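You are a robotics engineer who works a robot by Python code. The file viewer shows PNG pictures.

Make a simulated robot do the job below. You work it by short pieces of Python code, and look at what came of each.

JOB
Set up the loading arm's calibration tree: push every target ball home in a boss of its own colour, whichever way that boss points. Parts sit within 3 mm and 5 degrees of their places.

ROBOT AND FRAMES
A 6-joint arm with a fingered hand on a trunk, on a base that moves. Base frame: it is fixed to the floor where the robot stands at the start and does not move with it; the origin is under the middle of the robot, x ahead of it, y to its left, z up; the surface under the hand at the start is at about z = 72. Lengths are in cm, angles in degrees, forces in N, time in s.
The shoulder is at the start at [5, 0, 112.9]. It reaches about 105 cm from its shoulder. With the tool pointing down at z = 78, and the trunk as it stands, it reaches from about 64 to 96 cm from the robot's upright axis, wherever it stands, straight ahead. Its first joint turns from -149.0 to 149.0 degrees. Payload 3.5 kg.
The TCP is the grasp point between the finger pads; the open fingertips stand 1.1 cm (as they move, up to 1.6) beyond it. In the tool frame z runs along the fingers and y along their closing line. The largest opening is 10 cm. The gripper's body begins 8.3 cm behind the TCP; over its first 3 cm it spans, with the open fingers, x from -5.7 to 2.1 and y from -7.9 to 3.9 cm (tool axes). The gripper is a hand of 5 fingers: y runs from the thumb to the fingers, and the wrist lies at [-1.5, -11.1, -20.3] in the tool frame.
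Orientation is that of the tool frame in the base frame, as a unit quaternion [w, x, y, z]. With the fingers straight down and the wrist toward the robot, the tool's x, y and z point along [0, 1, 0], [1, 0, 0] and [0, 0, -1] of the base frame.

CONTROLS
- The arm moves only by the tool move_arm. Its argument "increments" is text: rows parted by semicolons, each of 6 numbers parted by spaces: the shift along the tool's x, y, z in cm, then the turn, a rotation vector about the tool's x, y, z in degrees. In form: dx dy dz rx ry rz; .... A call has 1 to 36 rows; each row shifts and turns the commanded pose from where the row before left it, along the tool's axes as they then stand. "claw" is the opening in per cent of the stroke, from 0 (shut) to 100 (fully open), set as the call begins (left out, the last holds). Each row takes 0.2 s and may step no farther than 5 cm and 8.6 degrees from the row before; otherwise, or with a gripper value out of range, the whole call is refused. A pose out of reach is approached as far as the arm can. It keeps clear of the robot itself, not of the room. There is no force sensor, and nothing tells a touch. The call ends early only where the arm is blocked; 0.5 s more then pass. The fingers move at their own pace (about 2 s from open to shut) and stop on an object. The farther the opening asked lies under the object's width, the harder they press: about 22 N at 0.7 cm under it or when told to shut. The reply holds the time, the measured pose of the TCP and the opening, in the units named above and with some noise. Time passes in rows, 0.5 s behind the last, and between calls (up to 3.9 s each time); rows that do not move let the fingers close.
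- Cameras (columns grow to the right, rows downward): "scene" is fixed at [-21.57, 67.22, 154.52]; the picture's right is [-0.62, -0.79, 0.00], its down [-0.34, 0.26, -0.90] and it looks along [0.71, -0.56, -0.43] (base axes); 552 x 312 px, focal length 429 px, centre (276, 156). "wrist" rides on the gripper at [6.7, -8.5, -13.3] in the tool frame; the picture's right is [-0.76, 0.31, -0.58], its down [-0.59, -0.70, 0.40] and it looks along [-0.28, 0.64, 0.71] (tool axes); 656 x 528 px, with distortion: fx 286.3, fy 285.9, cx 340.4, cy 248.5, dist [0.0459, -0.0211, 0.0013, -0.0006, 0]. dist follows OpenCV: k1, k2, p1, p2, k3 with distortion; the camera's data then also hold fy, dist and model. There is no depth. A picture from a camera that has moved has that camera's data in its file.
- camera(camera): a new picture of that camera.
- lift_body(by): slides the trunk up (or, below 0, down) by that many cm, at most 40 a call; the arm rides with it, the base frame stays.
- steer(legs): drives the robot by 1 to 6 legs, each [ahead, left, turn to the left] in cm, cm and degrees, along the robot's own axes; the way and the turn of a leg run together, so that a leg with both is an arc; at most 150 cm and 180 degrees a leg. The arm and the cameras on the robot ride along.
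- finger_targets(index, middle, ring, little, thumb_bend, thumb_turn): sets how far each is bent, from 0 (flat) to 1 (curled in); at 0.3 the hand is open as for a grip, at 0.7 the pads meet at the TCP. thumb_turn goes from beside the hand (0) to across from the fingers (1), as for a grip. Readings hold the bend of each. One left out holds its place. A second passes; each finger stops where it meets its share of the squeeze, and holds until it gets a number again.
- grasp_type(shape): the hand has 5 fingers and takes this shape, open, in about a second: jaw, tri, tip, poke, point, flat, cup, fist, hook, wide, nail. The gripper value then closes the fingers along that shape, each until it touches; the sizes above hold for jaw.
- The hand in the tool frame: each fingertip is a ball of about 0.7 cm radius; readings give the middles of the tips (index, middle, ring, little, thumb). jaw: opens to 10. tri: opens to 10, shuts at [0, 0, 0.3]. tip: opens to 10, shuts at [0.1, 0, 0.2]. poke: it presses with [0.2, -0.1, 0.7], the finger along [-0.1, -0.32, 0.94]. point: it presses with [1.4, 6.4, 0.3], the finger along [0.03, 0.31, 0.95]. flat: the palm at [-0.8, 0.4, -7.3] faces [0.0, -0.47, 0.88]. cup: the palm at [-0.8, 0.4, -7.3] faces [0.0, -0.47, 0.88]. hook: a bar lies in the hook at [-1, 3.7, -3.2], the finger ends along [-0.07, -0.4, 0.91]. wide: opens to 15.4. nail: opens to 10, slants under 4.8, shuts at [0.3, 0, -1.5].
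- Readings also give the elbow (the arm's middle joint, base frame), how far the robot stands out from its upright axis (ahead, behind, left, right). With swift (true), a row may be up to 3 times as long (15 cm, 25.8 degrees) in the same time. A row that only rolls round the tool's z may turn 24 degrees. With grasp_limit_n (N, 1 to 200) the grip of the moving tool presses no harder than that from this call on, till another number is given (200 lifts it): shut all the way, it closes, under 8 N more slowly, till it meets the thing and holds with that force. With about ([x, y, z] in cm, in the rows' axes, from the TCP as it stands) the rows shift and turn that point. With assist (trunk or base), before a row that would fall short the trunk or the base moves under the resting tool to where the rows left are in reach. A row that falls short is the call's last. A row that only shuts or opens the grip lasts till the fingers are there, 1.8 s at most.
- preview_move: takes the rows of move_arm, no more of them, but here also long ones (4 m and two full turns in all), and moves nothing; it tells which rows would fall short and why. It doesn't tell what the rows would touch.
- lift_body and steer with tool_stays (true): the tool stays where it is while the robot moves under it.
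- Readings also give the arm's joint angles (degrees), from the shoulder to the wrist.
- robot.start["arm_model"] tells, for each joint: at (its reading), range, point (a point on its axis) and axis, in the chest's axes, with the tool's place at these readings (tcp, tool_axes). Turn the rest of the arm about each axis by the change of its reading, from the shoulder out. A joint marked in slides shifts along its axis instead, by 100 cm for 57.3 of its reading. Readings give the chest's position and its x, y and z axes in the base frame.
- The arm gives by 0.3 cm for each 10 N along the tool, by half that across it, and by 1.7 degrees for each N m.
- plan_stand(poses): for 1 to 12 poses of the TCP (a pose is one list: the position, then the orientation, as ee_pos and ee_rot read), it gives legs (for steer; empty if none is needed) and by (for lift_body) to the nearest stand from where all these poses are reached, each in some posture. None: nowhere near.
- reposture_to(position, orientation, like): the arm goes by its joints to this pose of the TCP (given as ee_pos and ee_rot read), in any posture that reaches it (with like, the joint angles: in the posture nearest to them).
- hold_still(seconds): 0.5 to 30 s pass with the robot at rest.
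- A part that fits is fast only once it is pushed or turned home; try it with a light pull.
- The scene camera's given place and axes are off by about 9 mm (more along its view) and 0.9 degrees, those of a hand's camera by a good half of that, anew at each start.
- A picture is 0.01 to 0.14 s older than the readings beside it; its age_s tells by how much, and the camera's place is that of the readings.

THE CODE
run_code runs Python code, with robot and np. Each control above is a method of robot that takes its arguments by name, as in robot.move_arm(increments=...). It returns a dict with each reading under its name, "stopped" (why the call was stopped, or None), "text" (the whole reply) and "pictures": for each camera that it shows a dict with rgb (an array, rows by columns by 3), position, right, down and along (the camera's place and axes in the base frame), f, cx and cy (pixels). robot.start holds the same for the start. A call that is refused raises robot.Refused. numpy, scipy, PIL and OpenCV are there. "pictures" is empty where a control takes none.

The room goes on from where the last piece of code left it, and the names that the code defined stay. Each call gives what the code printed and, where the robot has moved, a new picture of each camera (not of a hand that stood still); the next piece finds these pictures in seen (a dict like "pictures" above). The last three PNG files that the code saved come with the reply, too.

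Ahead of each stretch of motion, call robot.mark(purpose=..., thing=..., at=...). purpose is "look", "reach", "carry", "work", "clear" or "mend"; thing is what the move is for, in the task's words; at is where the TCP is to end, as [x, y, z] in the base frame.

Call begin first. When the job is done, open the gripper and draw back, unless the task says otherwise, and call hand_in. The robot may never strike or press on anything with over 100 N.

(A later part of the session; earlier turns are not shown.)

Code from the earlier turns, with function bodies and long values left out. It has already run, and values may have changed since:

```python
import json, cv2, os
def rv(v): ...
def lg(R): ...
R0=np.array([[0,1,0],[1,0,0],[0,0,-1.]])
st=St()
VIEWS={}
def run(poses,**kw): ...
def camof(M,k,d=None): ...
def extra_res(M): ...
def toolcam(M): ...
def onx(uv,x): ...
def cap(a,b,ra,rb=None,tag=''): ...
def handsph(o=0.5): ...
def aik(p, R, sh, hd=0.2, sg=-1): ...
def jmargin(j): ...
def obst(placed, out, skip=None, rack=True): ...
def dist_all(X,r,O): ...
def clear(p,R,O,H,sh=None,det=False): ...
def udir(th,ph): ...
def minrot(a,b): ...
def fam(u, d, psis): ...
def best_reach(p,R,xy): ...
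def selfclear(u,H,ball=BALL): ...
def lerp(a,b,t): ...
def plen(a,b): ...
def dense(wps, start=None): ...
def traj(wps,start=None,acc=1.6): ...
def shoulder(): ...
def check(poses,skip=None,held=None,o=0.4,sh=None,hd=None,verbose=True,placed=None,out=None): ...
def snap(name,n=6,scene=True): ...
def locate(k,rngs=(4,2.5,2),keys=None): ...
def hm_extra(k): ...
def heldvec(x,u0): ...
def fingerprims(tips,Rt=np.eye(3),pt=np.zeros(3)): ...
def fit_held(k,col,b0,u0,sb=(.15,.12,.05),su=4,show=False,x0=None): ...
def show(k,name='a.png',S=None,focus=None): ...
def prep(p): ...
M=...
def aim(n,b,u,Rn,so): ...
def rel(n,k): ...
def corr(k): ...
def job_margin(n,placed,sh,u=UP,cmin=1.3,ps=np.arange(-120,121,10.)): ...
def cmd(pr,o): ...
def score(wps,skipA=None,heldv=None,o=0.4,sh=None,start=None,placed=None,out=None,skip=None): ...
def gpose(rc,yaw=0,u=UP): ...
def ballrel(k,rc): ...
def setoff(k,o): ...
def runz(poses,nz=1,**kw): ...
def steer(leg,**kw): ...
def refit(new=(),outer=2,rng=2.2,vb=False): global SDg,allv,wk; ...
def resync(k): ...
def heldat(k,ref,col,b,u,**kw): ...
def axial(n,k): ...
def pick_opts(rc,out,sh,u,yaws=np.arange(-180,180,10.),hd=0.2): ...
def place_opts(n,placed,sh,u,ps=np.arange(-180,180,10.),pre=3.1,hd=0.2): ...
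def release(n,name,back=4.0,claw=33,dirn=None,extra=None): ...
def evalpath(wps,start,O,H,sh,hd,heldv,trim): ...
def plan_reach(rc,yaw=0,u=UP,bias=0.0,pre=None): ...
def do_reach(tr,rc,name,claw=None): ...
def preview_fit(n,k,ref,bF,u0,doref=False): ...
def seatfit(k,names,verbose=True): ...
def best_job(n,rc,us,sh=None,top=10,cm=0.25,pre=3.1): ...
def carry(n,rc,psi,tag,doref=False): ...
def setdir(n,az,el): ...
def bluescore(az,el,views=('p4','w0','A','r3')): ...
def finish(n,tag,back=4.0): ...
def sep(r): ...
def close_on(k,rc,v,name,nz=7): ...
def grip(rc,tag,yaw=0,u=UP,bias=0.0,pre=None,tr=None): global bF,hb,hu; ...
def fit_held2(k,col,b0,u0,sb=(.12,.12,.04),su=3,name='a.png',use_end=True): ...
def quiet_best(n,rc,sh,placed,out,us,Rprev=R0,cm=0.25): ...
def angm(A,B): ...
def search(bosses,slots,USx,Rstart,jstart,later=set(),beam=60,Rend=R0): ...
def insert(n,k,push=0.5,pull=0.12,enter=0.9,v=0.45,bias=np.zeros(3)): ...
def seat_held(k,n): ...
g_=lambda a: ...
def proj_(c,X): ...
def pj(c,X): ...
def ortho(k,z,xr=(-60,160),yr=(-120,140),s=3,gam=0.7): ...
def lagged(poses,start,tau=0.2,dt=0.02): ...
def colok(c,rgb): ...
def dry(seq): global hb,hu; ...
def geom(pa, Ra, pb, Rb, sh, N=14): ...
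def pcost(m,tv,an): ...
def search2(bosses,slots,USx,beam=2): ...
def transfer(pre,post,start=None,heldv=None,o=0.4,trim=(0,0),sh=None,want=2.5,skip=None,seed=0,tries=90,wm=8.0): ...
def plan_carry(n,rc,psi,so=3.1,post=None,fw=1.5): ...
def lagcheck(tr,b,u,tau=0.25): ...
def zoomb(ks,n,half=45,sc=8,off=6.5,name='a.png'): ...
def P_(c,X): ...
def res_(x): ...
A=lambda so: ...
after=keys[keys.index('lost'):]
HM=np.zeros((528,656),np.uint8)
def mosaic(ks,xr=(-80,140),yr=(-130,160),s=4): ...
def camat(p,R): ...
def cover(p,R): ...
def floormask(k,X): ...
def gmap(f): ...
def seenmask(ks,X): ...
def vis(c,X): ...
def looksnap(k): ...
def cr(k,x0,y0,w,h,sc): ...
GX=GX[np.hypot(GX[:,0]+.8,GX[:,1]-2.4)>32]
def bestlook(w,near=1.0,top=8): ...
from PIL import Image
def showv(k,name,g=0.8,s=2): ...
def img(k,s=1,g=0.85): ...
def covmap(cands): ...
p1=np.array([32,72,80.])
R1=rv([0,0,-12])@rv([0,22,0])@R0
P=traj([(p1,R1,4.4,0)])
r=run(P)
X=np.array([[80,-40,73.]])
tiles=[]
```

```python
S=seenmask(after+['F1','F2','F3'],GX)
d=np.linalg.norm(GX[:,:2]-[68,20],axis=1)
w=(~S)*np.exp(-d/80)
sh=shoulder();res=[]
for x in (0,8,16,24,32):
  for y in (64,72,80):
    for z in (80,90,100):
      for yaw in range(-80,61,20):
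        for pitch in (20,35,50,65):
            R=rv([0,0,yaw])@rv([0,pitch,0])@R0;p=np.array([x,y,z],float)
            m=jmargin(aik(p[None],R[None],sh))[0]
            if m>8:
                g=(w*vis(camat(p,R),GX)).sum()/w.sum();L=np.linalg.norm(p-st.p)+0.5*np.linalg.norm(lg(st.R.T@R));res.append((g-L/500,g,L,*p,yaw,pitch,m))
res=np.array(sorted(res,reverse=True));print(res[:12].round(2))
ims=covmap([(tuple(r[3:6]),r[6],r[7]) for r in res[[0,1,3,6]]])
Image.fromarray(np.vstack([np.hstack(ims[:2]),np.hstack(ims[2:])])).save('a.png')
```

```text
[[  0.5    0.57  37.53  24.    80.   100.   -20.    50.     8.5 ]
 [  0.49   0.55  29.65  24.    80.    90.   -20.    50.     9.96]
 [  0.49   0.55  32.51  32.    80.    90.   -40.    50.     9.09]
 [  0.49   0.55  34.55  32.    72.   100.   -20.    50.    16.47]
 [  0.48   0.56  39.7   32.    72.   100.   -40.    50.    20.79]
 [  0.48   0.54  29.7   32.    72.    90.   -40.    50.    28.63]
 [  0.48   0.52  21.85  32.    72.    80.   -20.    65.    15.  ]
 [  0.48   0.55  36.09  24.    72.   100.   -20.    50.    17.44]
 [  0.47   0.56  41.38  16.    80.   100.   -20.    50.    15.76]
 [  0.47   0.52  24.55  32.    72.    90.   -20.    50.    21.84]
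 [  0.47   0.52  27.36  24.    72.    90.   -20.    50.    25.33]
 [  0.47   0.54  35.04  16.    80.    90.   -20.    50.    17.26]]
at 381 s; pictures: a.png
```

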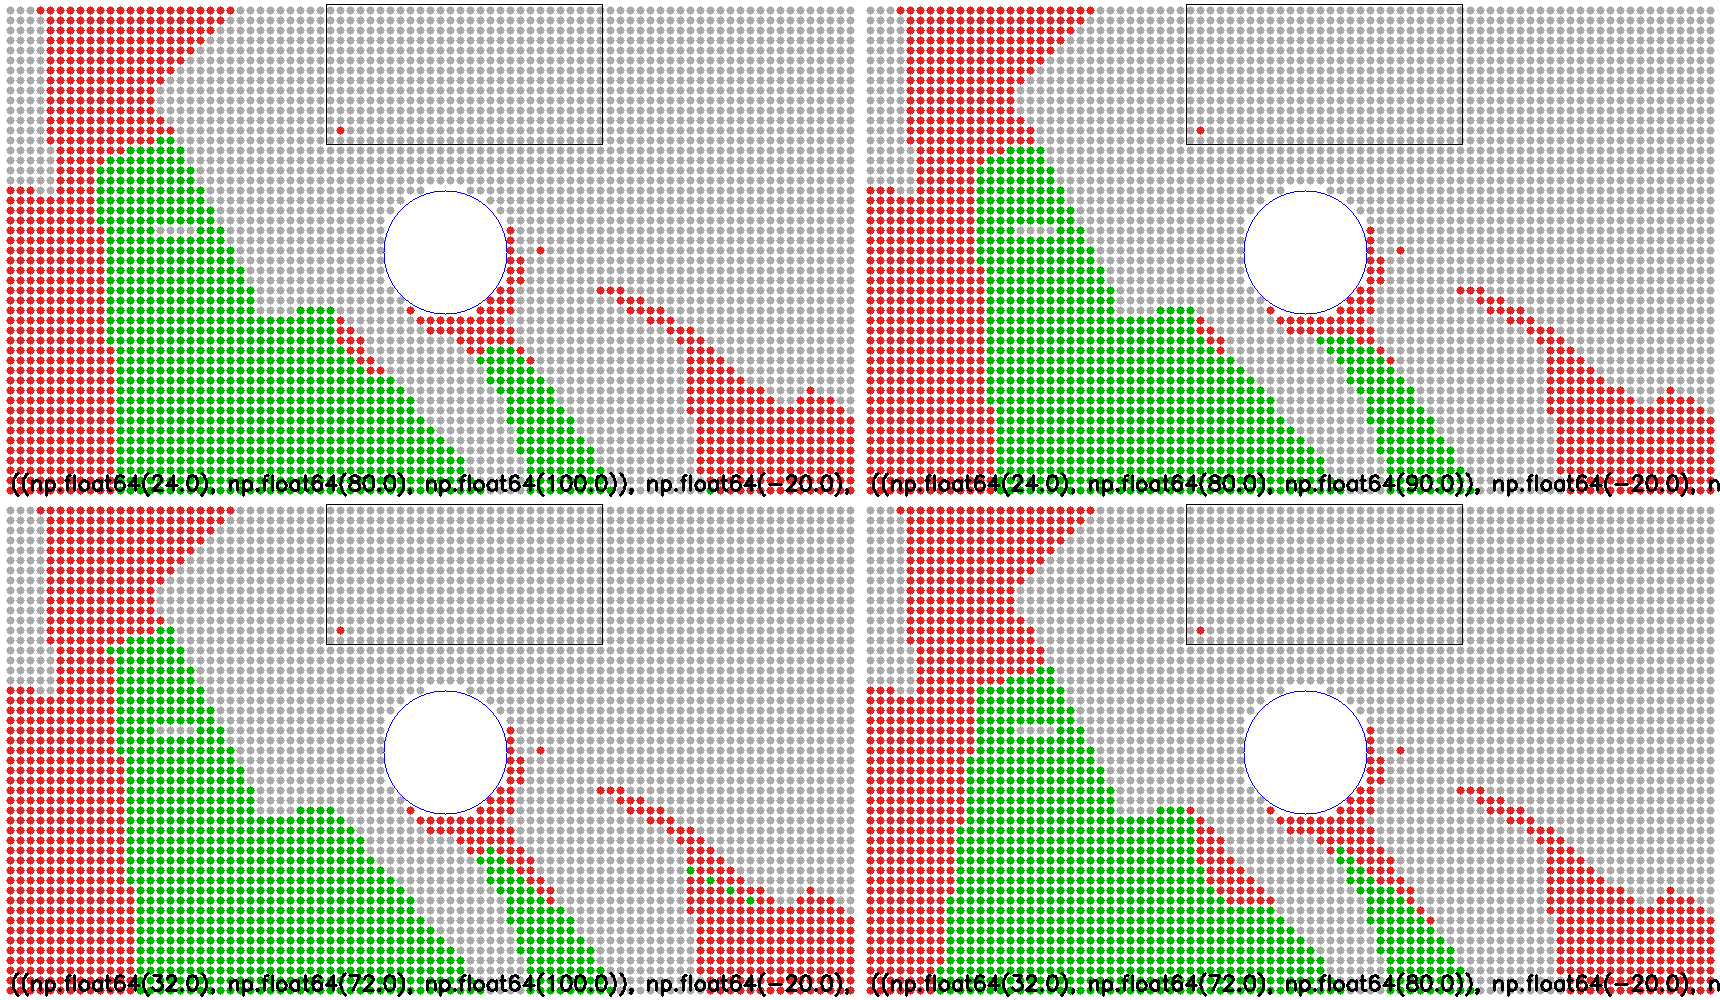

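```python
p1=np.array([24,75,86.]);R1=rv([0,0,-20])@rv([0,51,0])@R0
P=traj([(p1,R1,4.4,0)])
c=check(P)
assert c[2]>10
robot.mark(purpose='look',thing='dropped green target ball',at=[float(v) for v in p1])
r=run(P);print(r['stopped'],r['ee_pos'])
looksnap('F4')
```

```text
rows 6 clear [51.83 87.19 16.74] @ [5 5 0] held 9.0 @ 0 jm 23.1 @ 3 dj [1. 1. 0. 0. 7. 2. 1.] end [-68.  86.   0.  15.  14. -86.  87.]
t 383.2 pos [24.06, 75.25, 85.94] err [ 0.06  0.25 -0.06] rot err [-0.19  0.34  0.03] gap 3.86 j [-67.7, 85.8, 0.0, 14.6, 14.0, -86.1, 87.1] chest [-0.89, 2.78, 112.78] STOP: None
None [24.06, 75.25, 85.94]
[]
at 383 s; pictures: scene, wrist, a.png
```

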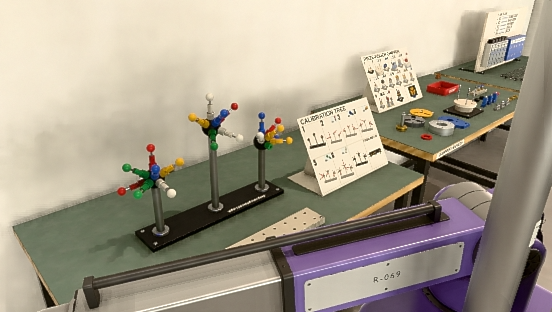

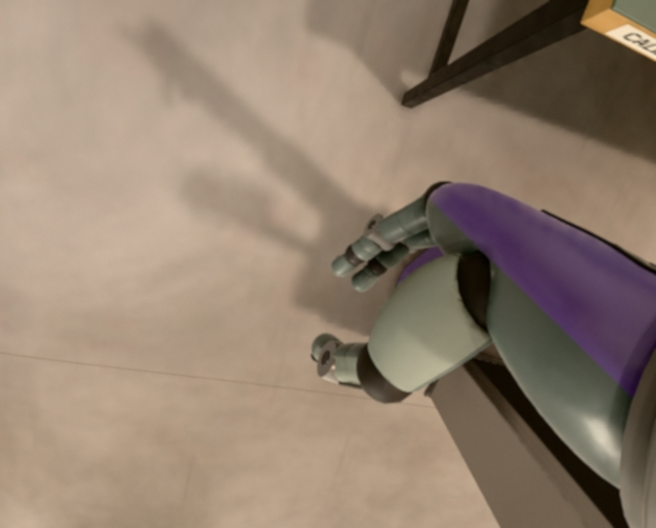

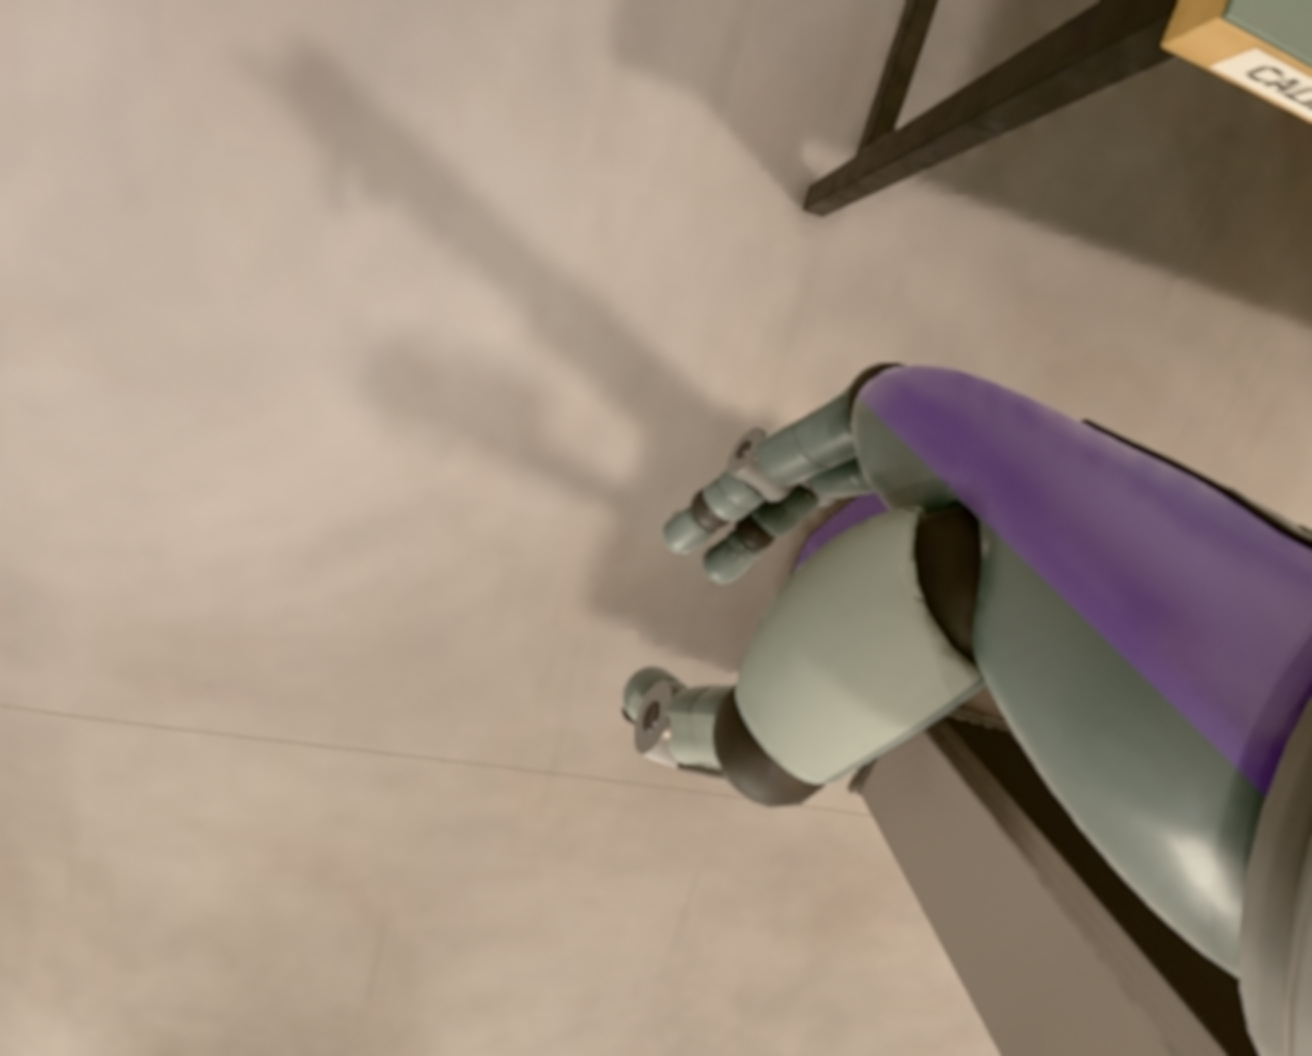

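```python
def crop(k,x0,y0,w,h,s=5,g=0.7):
    im=np.clip(VIEWS[k]['rgb'],0,255)[y0:y0+h,x0:x0+w]
    return cv2.resize((255*(im/255)**g).astype(np.uint8),None,fx=s,fy=s,interpolation=cv2.INTER_CUBIC)
a=crop('F1',270,278,130,250,4);b=crop('F3',280,278,130,250,4);c=crop('F2',290,200,130,250,4)
Image.fromarray(np.hstack([a,b,c])).save('a.png')
def ray(k,u,v):
    c=camof(M,k);K=np.array([[c['f'],0,c['cx']],[0,c.get('fy',c['f']),c['cy']],[0,0,1]])
    xy=cv2.undistortPoints(np.array([[[u,v]]],float),K,np.array(c['dist']))[0,0]
    d=c['along']+xy[0]*c['right']+xy[1]*c['down'];return c['position'],d/np.linalg.norm(d)
for k,uv in (('F1',(292.5,424)),('F3',(301,460)),('F2',(327,285)),('F1',(300,357)),('F3',(318,410))):
    C,d=ray(k,*uv)
    print(k,C.round(1),[( (C+d*(z-C[2])/d[2]).round(1), round(float(np.linalg.norm((C+d*(z-C[2])/d[2])[:2]-[-0.75,2.36])),1)) for z in (0,3,6)])
```

```text
F1 [34.5 54.6 77.4] [(array([ 5.4, 30. ,  0. ]), 28.3), (array([ 6.6, 31. ,  3. ]), 29.5), (array([ 7.7, 31.9,  6. ]), 30.7)]
F3 [30.6 79.7 95.6] [(array([-10.2,  29. ,   0. ]), 28.3), (array([-8.9, 30.6,  3. ]), 29.4), (array([-7.6, 32.2,  6. ]), 30.6)]
F2 [37.2 50.7 78.6] [(array([19.4, 22.7,  0. ]), 28.6), (array([20.1, 23.7,  3. ]), 29.8), (array([20.7, 24.8,  6. ]), 31.1)]
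F1 [34.5 54.6 77.4] [(array([19. , 22.3,  0. ]), 28.1), (array([19.6, 23.6,  3. ]), 29.4), (array([20.2, 24.8,  6. ]), 30.7)]
F3 [30.6 79.7 95.6] [(array([ 4.6, 28.9,  0. ]), 27.1), (array([ 5.5, 30.5,  3. ]), 28.8), (array([ 6.3, 32.1,  6. ]), 30.5)]
at 383 s; pictures: a.png
```

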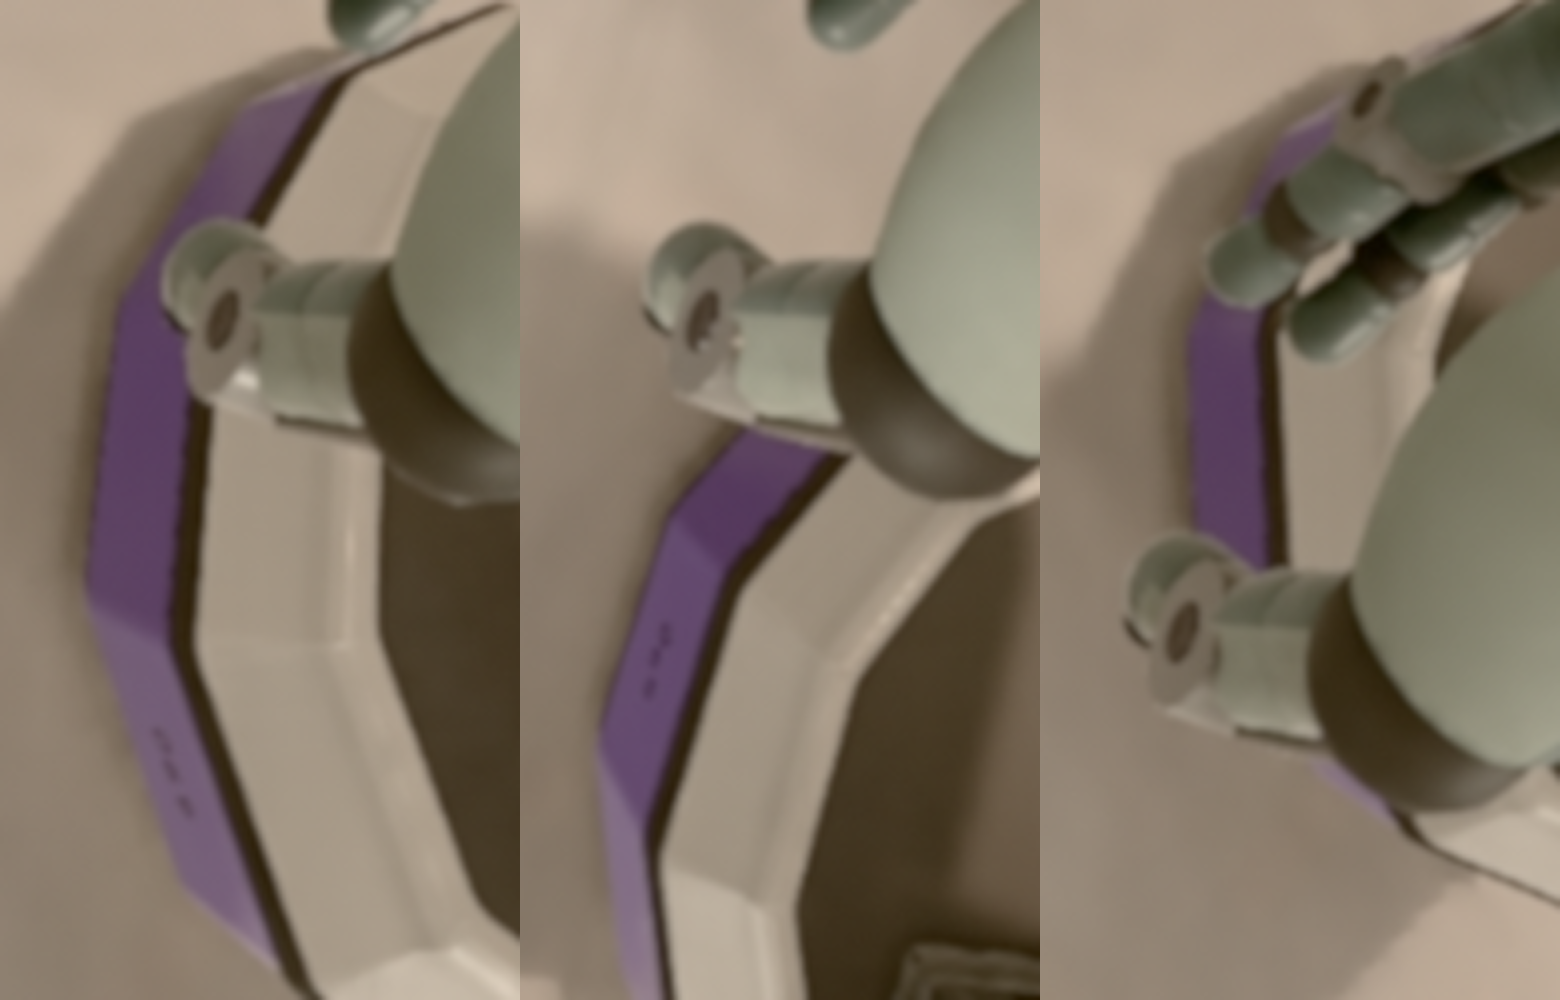

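```python
robot.mark(purpose='mend',thing='dropped green target ball (uncover the floor under the base)',at=[-33.,102.,86.])
r=steer([-57,27,0])
print(st.p,st.last['robot x, y, heading'],st.last['stopped'])
looksnap('F5')
```

```text
t 386.8 pos [-33.1, 102.02, 86.03] err [0.317 0.217 0.03 ] rot err [-0.19  0.19 -0.1 ] gap 3.86 j [-67.7, 85.8, 0.0, 14.5, 14.0, -86.1, 87.0] chest [-58.05, 29.57, 112.94] STOP: None
base [-58.42  29.25   0.1 ]
[-33.417 101.803  86.   ] [-58.42, 29.25, 0.1] None
[]
at 387 s; pictures: scene, wrist, a.png
```

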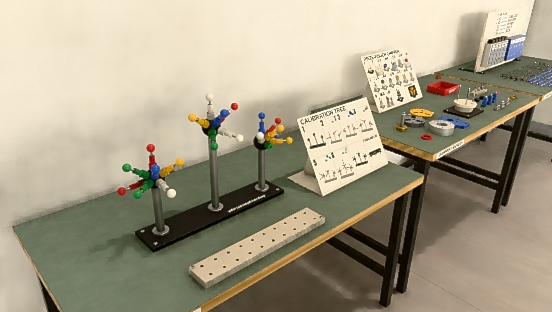

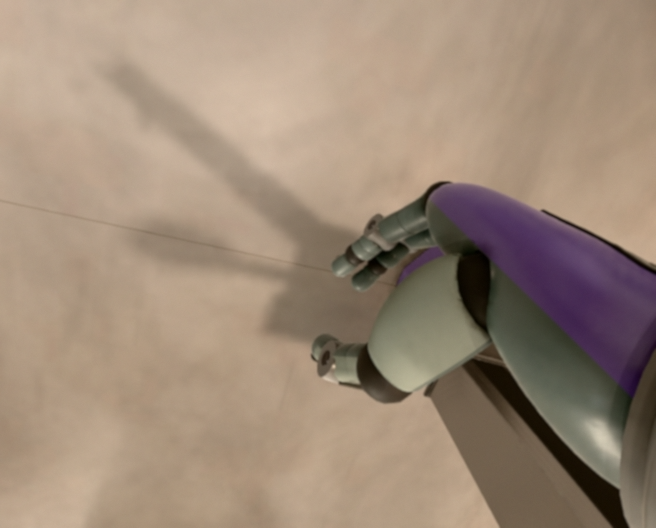

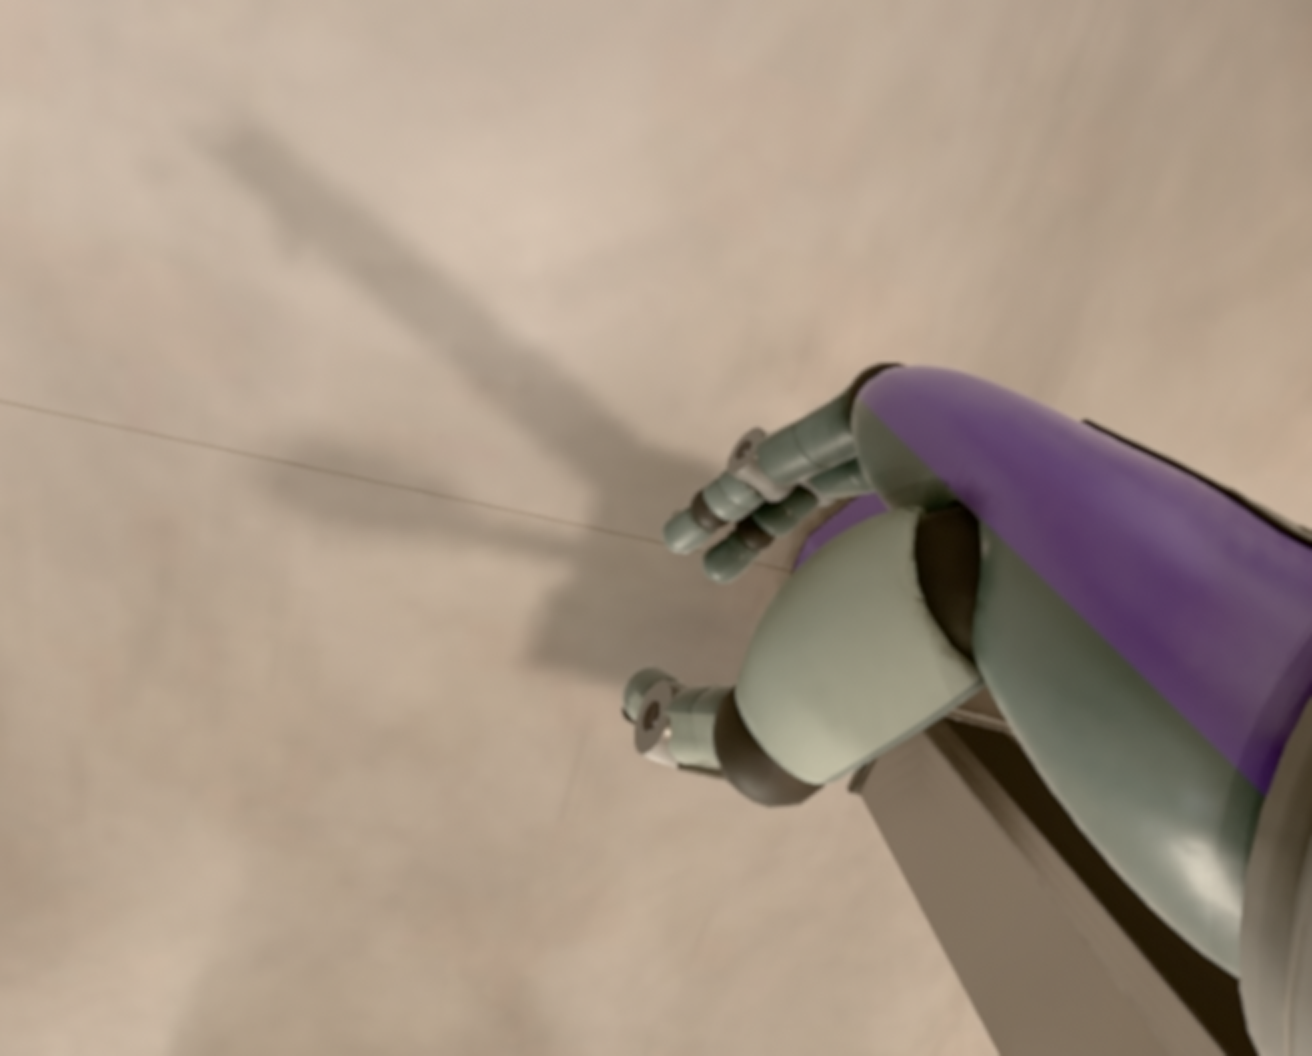

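```python
Image.fromarray(img('F5_s',3.3,0.7)).save('a.png')
im=img('F5',2)
th=np.radians(np.arange(0,360,5));c=camof(M,'F5')
for rr in (10,20,31):
    X=np.c_[-0.8+rr*np.cos(th),2.4+rr*np.sin(th),th*0+1];u,v=pj(c,X)
    for a,b in zip(u,v): cv2.circle(im,(int(2*a),int(2*b)),2,(255,0,0),-1)
Image.fromarray(im).save('b.png')
```

```text
at 387 s; pictures: a.png, b.png
```

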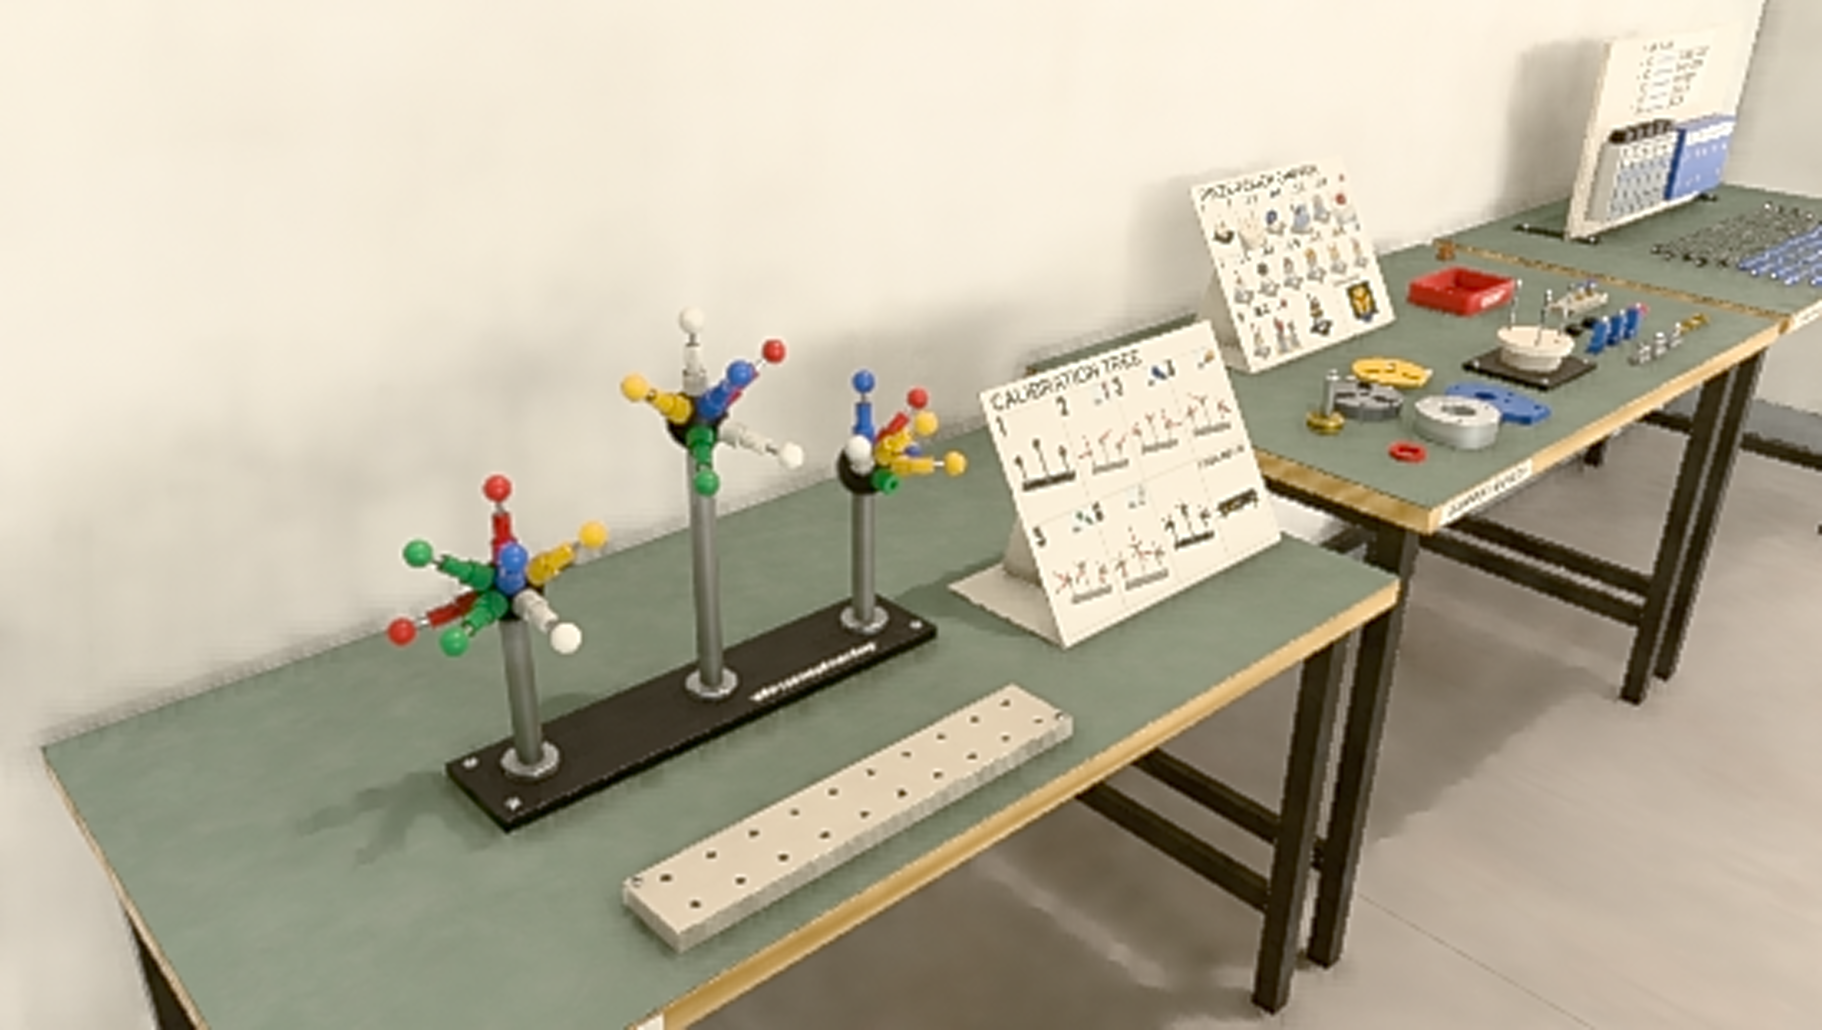

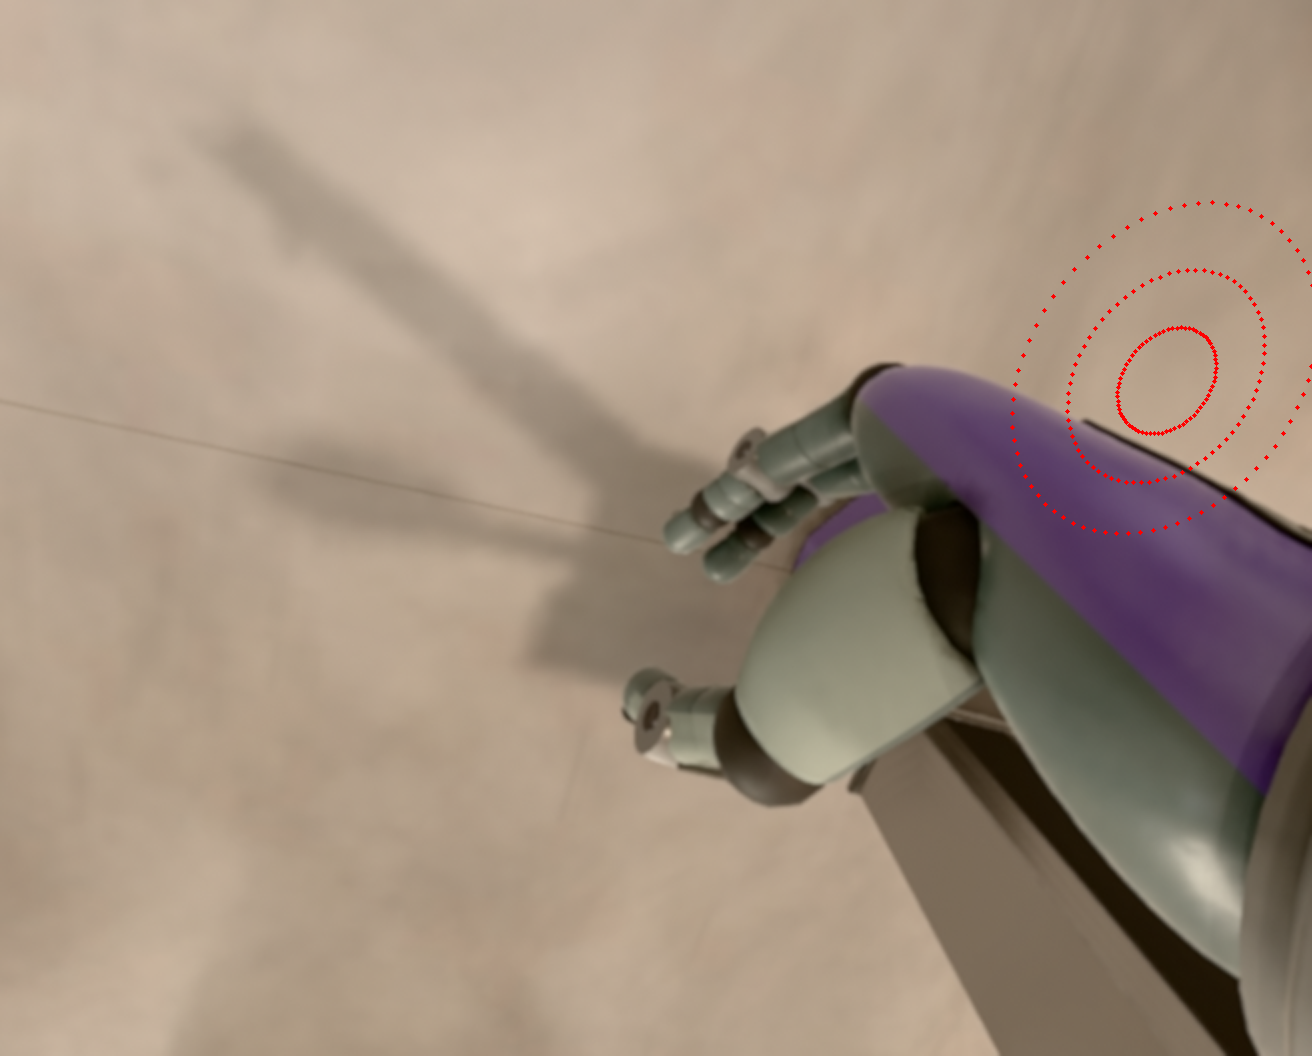

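```python
def vis2(c,X,bc,maxd=230):
    u,v=pj(c,X);ok=(u>4)&(v>4)&(u<651)&(v<523);ok[ok]&=HM[v[ok].astype(int),u[ok].astype(int)]==0
    C=c['position'];D=X-C;ok&=np.linalg.norm(D,axis=1)<maxd
    for zz in (72.4,64):
        t=(zz-C[2])/(X[:,2]-C[2]);Q=C+t[:,None]*(X-C);q=Q[:,:2]-[53,30];a=np.radians(4.3);xx=q[:,0]*np.cos(a)+q[:,1]*np.sin(a);yy=-q[:,0]*np.sin(a)+q[:,1]*np.cos(a)
        ok&=~((t>0)&(t<1)&(xx>(-0.5 if zz>70 else 3))&(xx<70)&(yy<32))
    for cx,cy,rr,h in ((60,53,2.8,70),(bc[0],bc[1],31,25),(bc[0]-18,bc[1],15,150),(100,112,14,30),(66,-66,3,70),(67,-80,3,70)):
        t=np.clip(((np.array([cx,cy])-C[:2])*D[:,:2]).sum(1)/(D[:,:2]**2).sum(1),np.clip((h-C[2])/D[:,2],0,1),1);ok&=np.linalg.norm(C[:2]+t[:,None]*D[:,:2]-[cx,cy],axis=1)>rr
    return ok
gx,gy=np.meshgrid(np.arange(-180,126,5.),np.arange(-220,241,5.));G2=np.c_[gx.ravel(),gy.ravel(),np.ones(gx.size)]
FK=['F1','F2','F3','F4','F5']
def seen2():
    S=np.zeros(len(G2),bool)
    for k in after+FK: S|=vis2(camof(M,k),G2,VIEWS[k]['chest'][:2])
    return S
S=seen2()
def covmap2(cands,bc):
    ims=[]
    for p,R in cands:
        V=vis2(camat(np.array(p,float),R),G2,bc)
        im=np.full((630,940,3),255,np.uint8)
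        for X,s,v in zip(G2,S,V):
            c=(170,170,170) if s else ((0,180,0) if v else (220,40,40))
            cv2.circle(im,(int(490-2*X[1]),int(260-2*X[0])),4,c,-1)
        cv2.rectangle(im,(490-124,260-246),(490+152,260-106),(0,0,0),1);cv2.circle(im,(485,262),62,(0,0,255),1);cv2.circle(im,(int(490-2*bc[1]),int(260-2*bc[0])),62,(0,0,0),2)
        ims.append(im)
    return ims
bc=np.array(st.last['robot x, y, heading'][:2]);sh=shoulder()
d=np.linalg.norm(G2[:,:2]-[60,15],axis=1);w=(~S)*np.exp(-d/45)
res=[]
for az in (60,40,20,0,-20):
  for rad in (62,72):
    for z in (65,80):
      for yaw in range(-120,81,20):
        for pitch in (0,20,40):
            R=rv([0,0,az+yaw])@rv([0,pitch,0])@R0;p=np.r_[sh[:2]+rad*np.array([np.cos(np.radians(az)),np.sin(np.radians(az))]),z]
            m=jmargin(aik(p[None],R[None],sh))[0]
            if m>8:
                g=(w*vis2(camat(p,R),G2,bc)).sum()/w.sum();L=np.linalg.norm(p-st.p)+0.5*np.linalg.norm(lg(st.R.T@R));res.append((g-L/900,g,L,*p,az+yaw,pitch,m))
res=np.array(sorted(res,reverse=True));print(res[:12].round(2))
ims=covmap2([(r[3:6],rv([0,0,r[6]])@rv([0,r[7],0])@R0) for r in res[[0,1,3,6]]],bc)
Image.fromarray(np.vstack([np.hstack(ims[:2]),np.hstack(ims[2:])])).save('a.png')
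```

```text
[[   0.3     0.4    93.38   -5.61   69.49   80.     80.     40.     31.38]
 [   0.27    0.38   94.64    2.06   75.91   80.     80.     40.     12.1 ]
 [   0.24    0.37  114.52    5.16   50.84   80.     80.     40.     32.22]
 [   0.24    0.33   83.47   -5.61   69.49   80.     60.     40.     30.87]
 [   0.24    0.28   40.58  -17.1    91.99   80.    -60.     40.     34.89]
 [   0.24    0.29   49.78  -22.1    83.33   80.      0.      0.     27.81]
 [   0.23    0.31   72.8   -22.1    83.33   80.     80.     40.     30.87]
 [   0.23    0.28   43.1   -22.1    83.33   80.    -60.     40.     34.28]
 [   0.22    0.4   164.29    5.16    8.43   80.   -140.      0.     12.11]
 [   0.22    0.34  106.53    5.16   50.84   80.   -100.     20.     24.6 ]
 [   0.22    0.29   62.89  -22.1    83.33   80.     60.     40.     30.72]
 [   0.21    0.37  138.33    8.9    29.63   80.   -120.      0.     12.11]]
at 387 s; pictures: a.png
```

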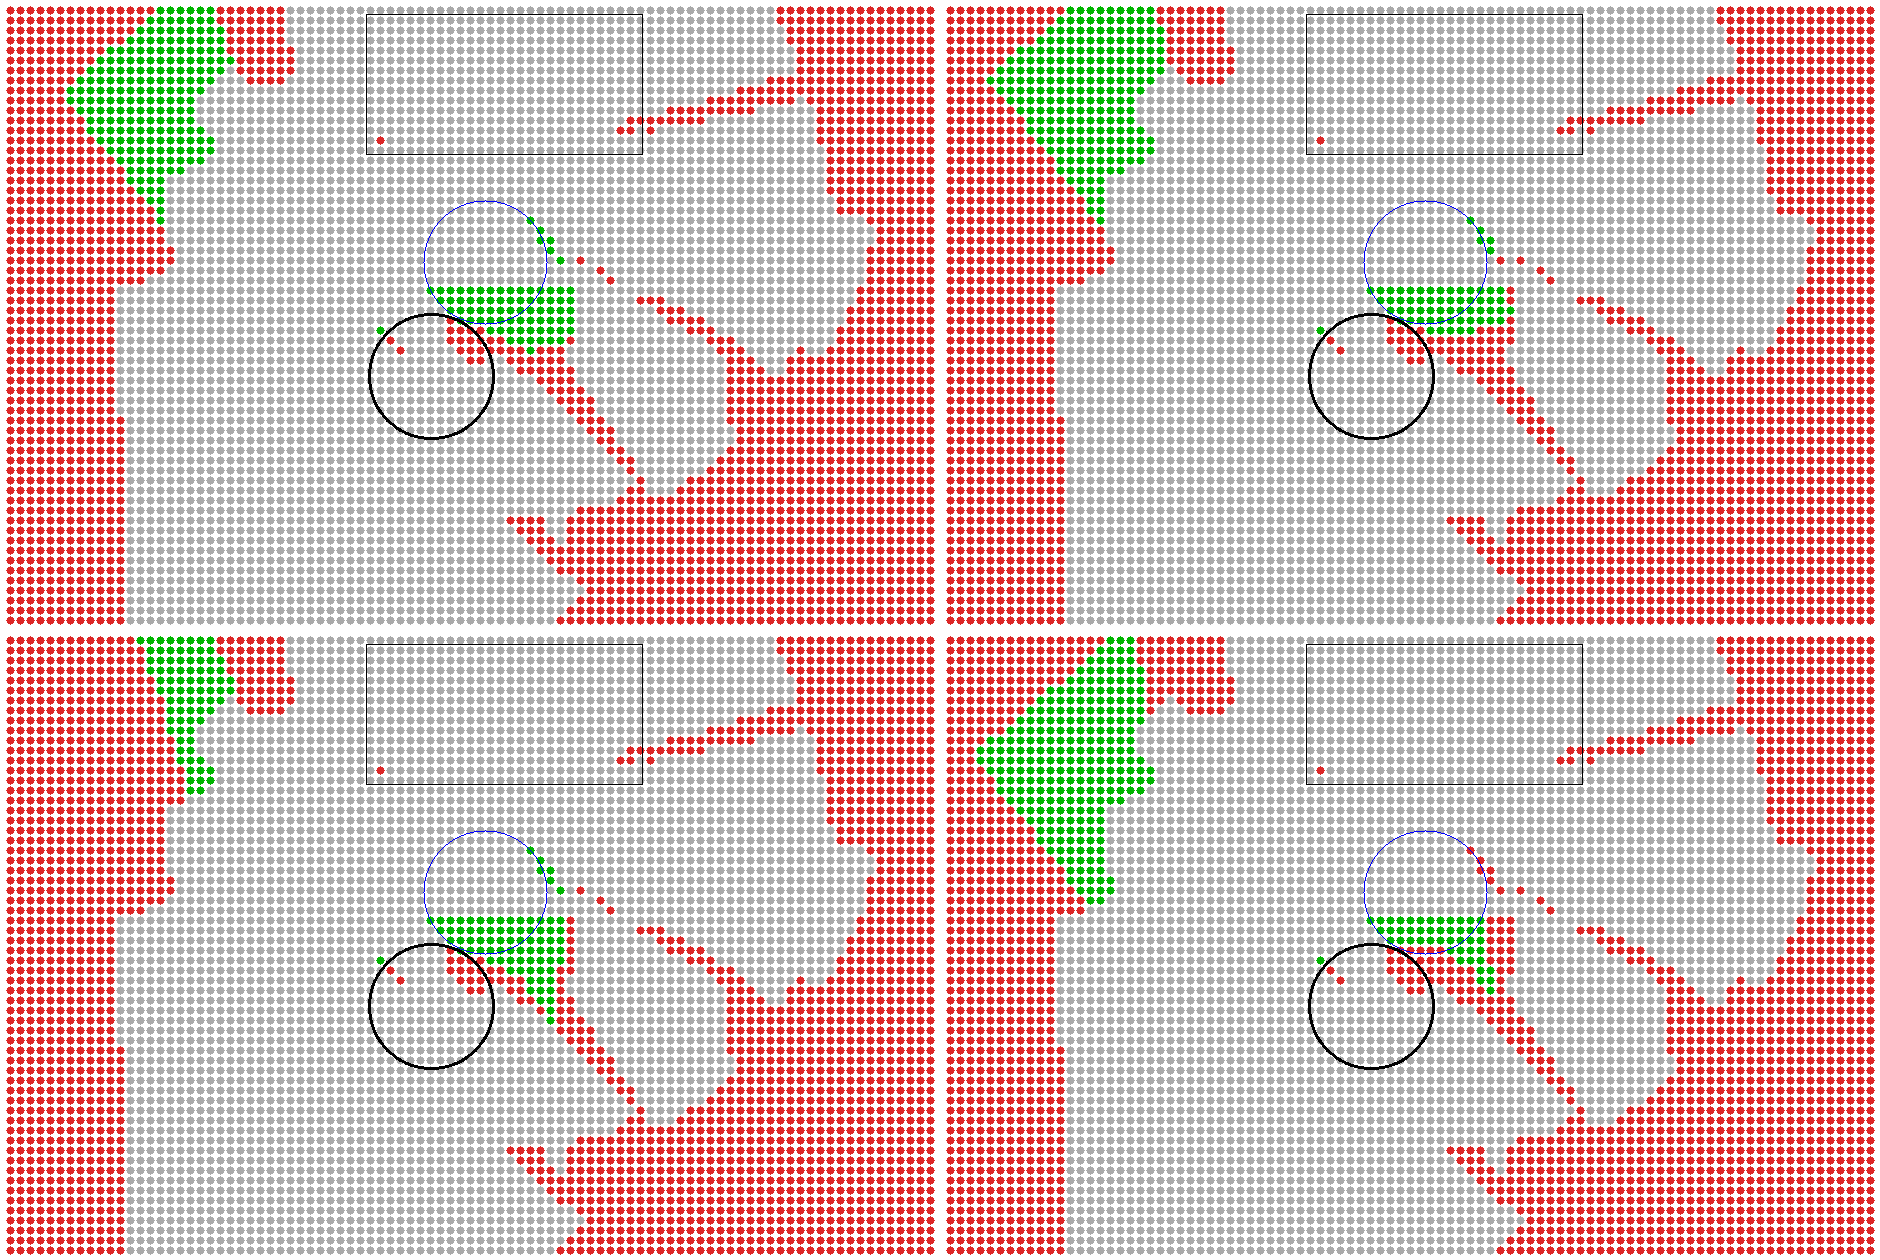

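```python
p1=np.array([-3,66,80.]);R1=rv([0,0,84])@rv([0,40,0])@R0
pm=np.array([-14,87,82.]);Rm=rv([0,0,32])@rv([0,44,0])@R0
P=traj([(pm,Rm,4.6,15),(p1,R1,4.6,0)])
c=check(P)
assert c[2]>10
robot.mark(purpose='look',thing='dropped green target ball',at=[float(v) for v in p1])
r=run(P);print(r['stopped'],r['ee_pos'])
looksnap('F6');FK.append('F6')
```

```text
rows 15 clear [ 85.83 124.17  49.84] @ [14 14 14] held 9.0 @ 0 jm 20.9 @ 5 dj [ 2.  0.  0.  1.  2.  1. 11.] end [-38.  81.   0.  11.  -2. -83. -46.]
t 390.3 pos [-2.6, 66.19, 79.96] err [ 0.4   0.19 -0.04] rot err [-0.18  0.12 -0.07] gap 3.86 j [-37.7, 81.3, 0.0, 11.0, -1.9, -83.2, -45.8] chest [-58.05, 29.63, 112.88] STOP: None
None [-2.6, 66.19, 79.96]
[]
at 390 s; pictures: scene, wrist, a.png
```

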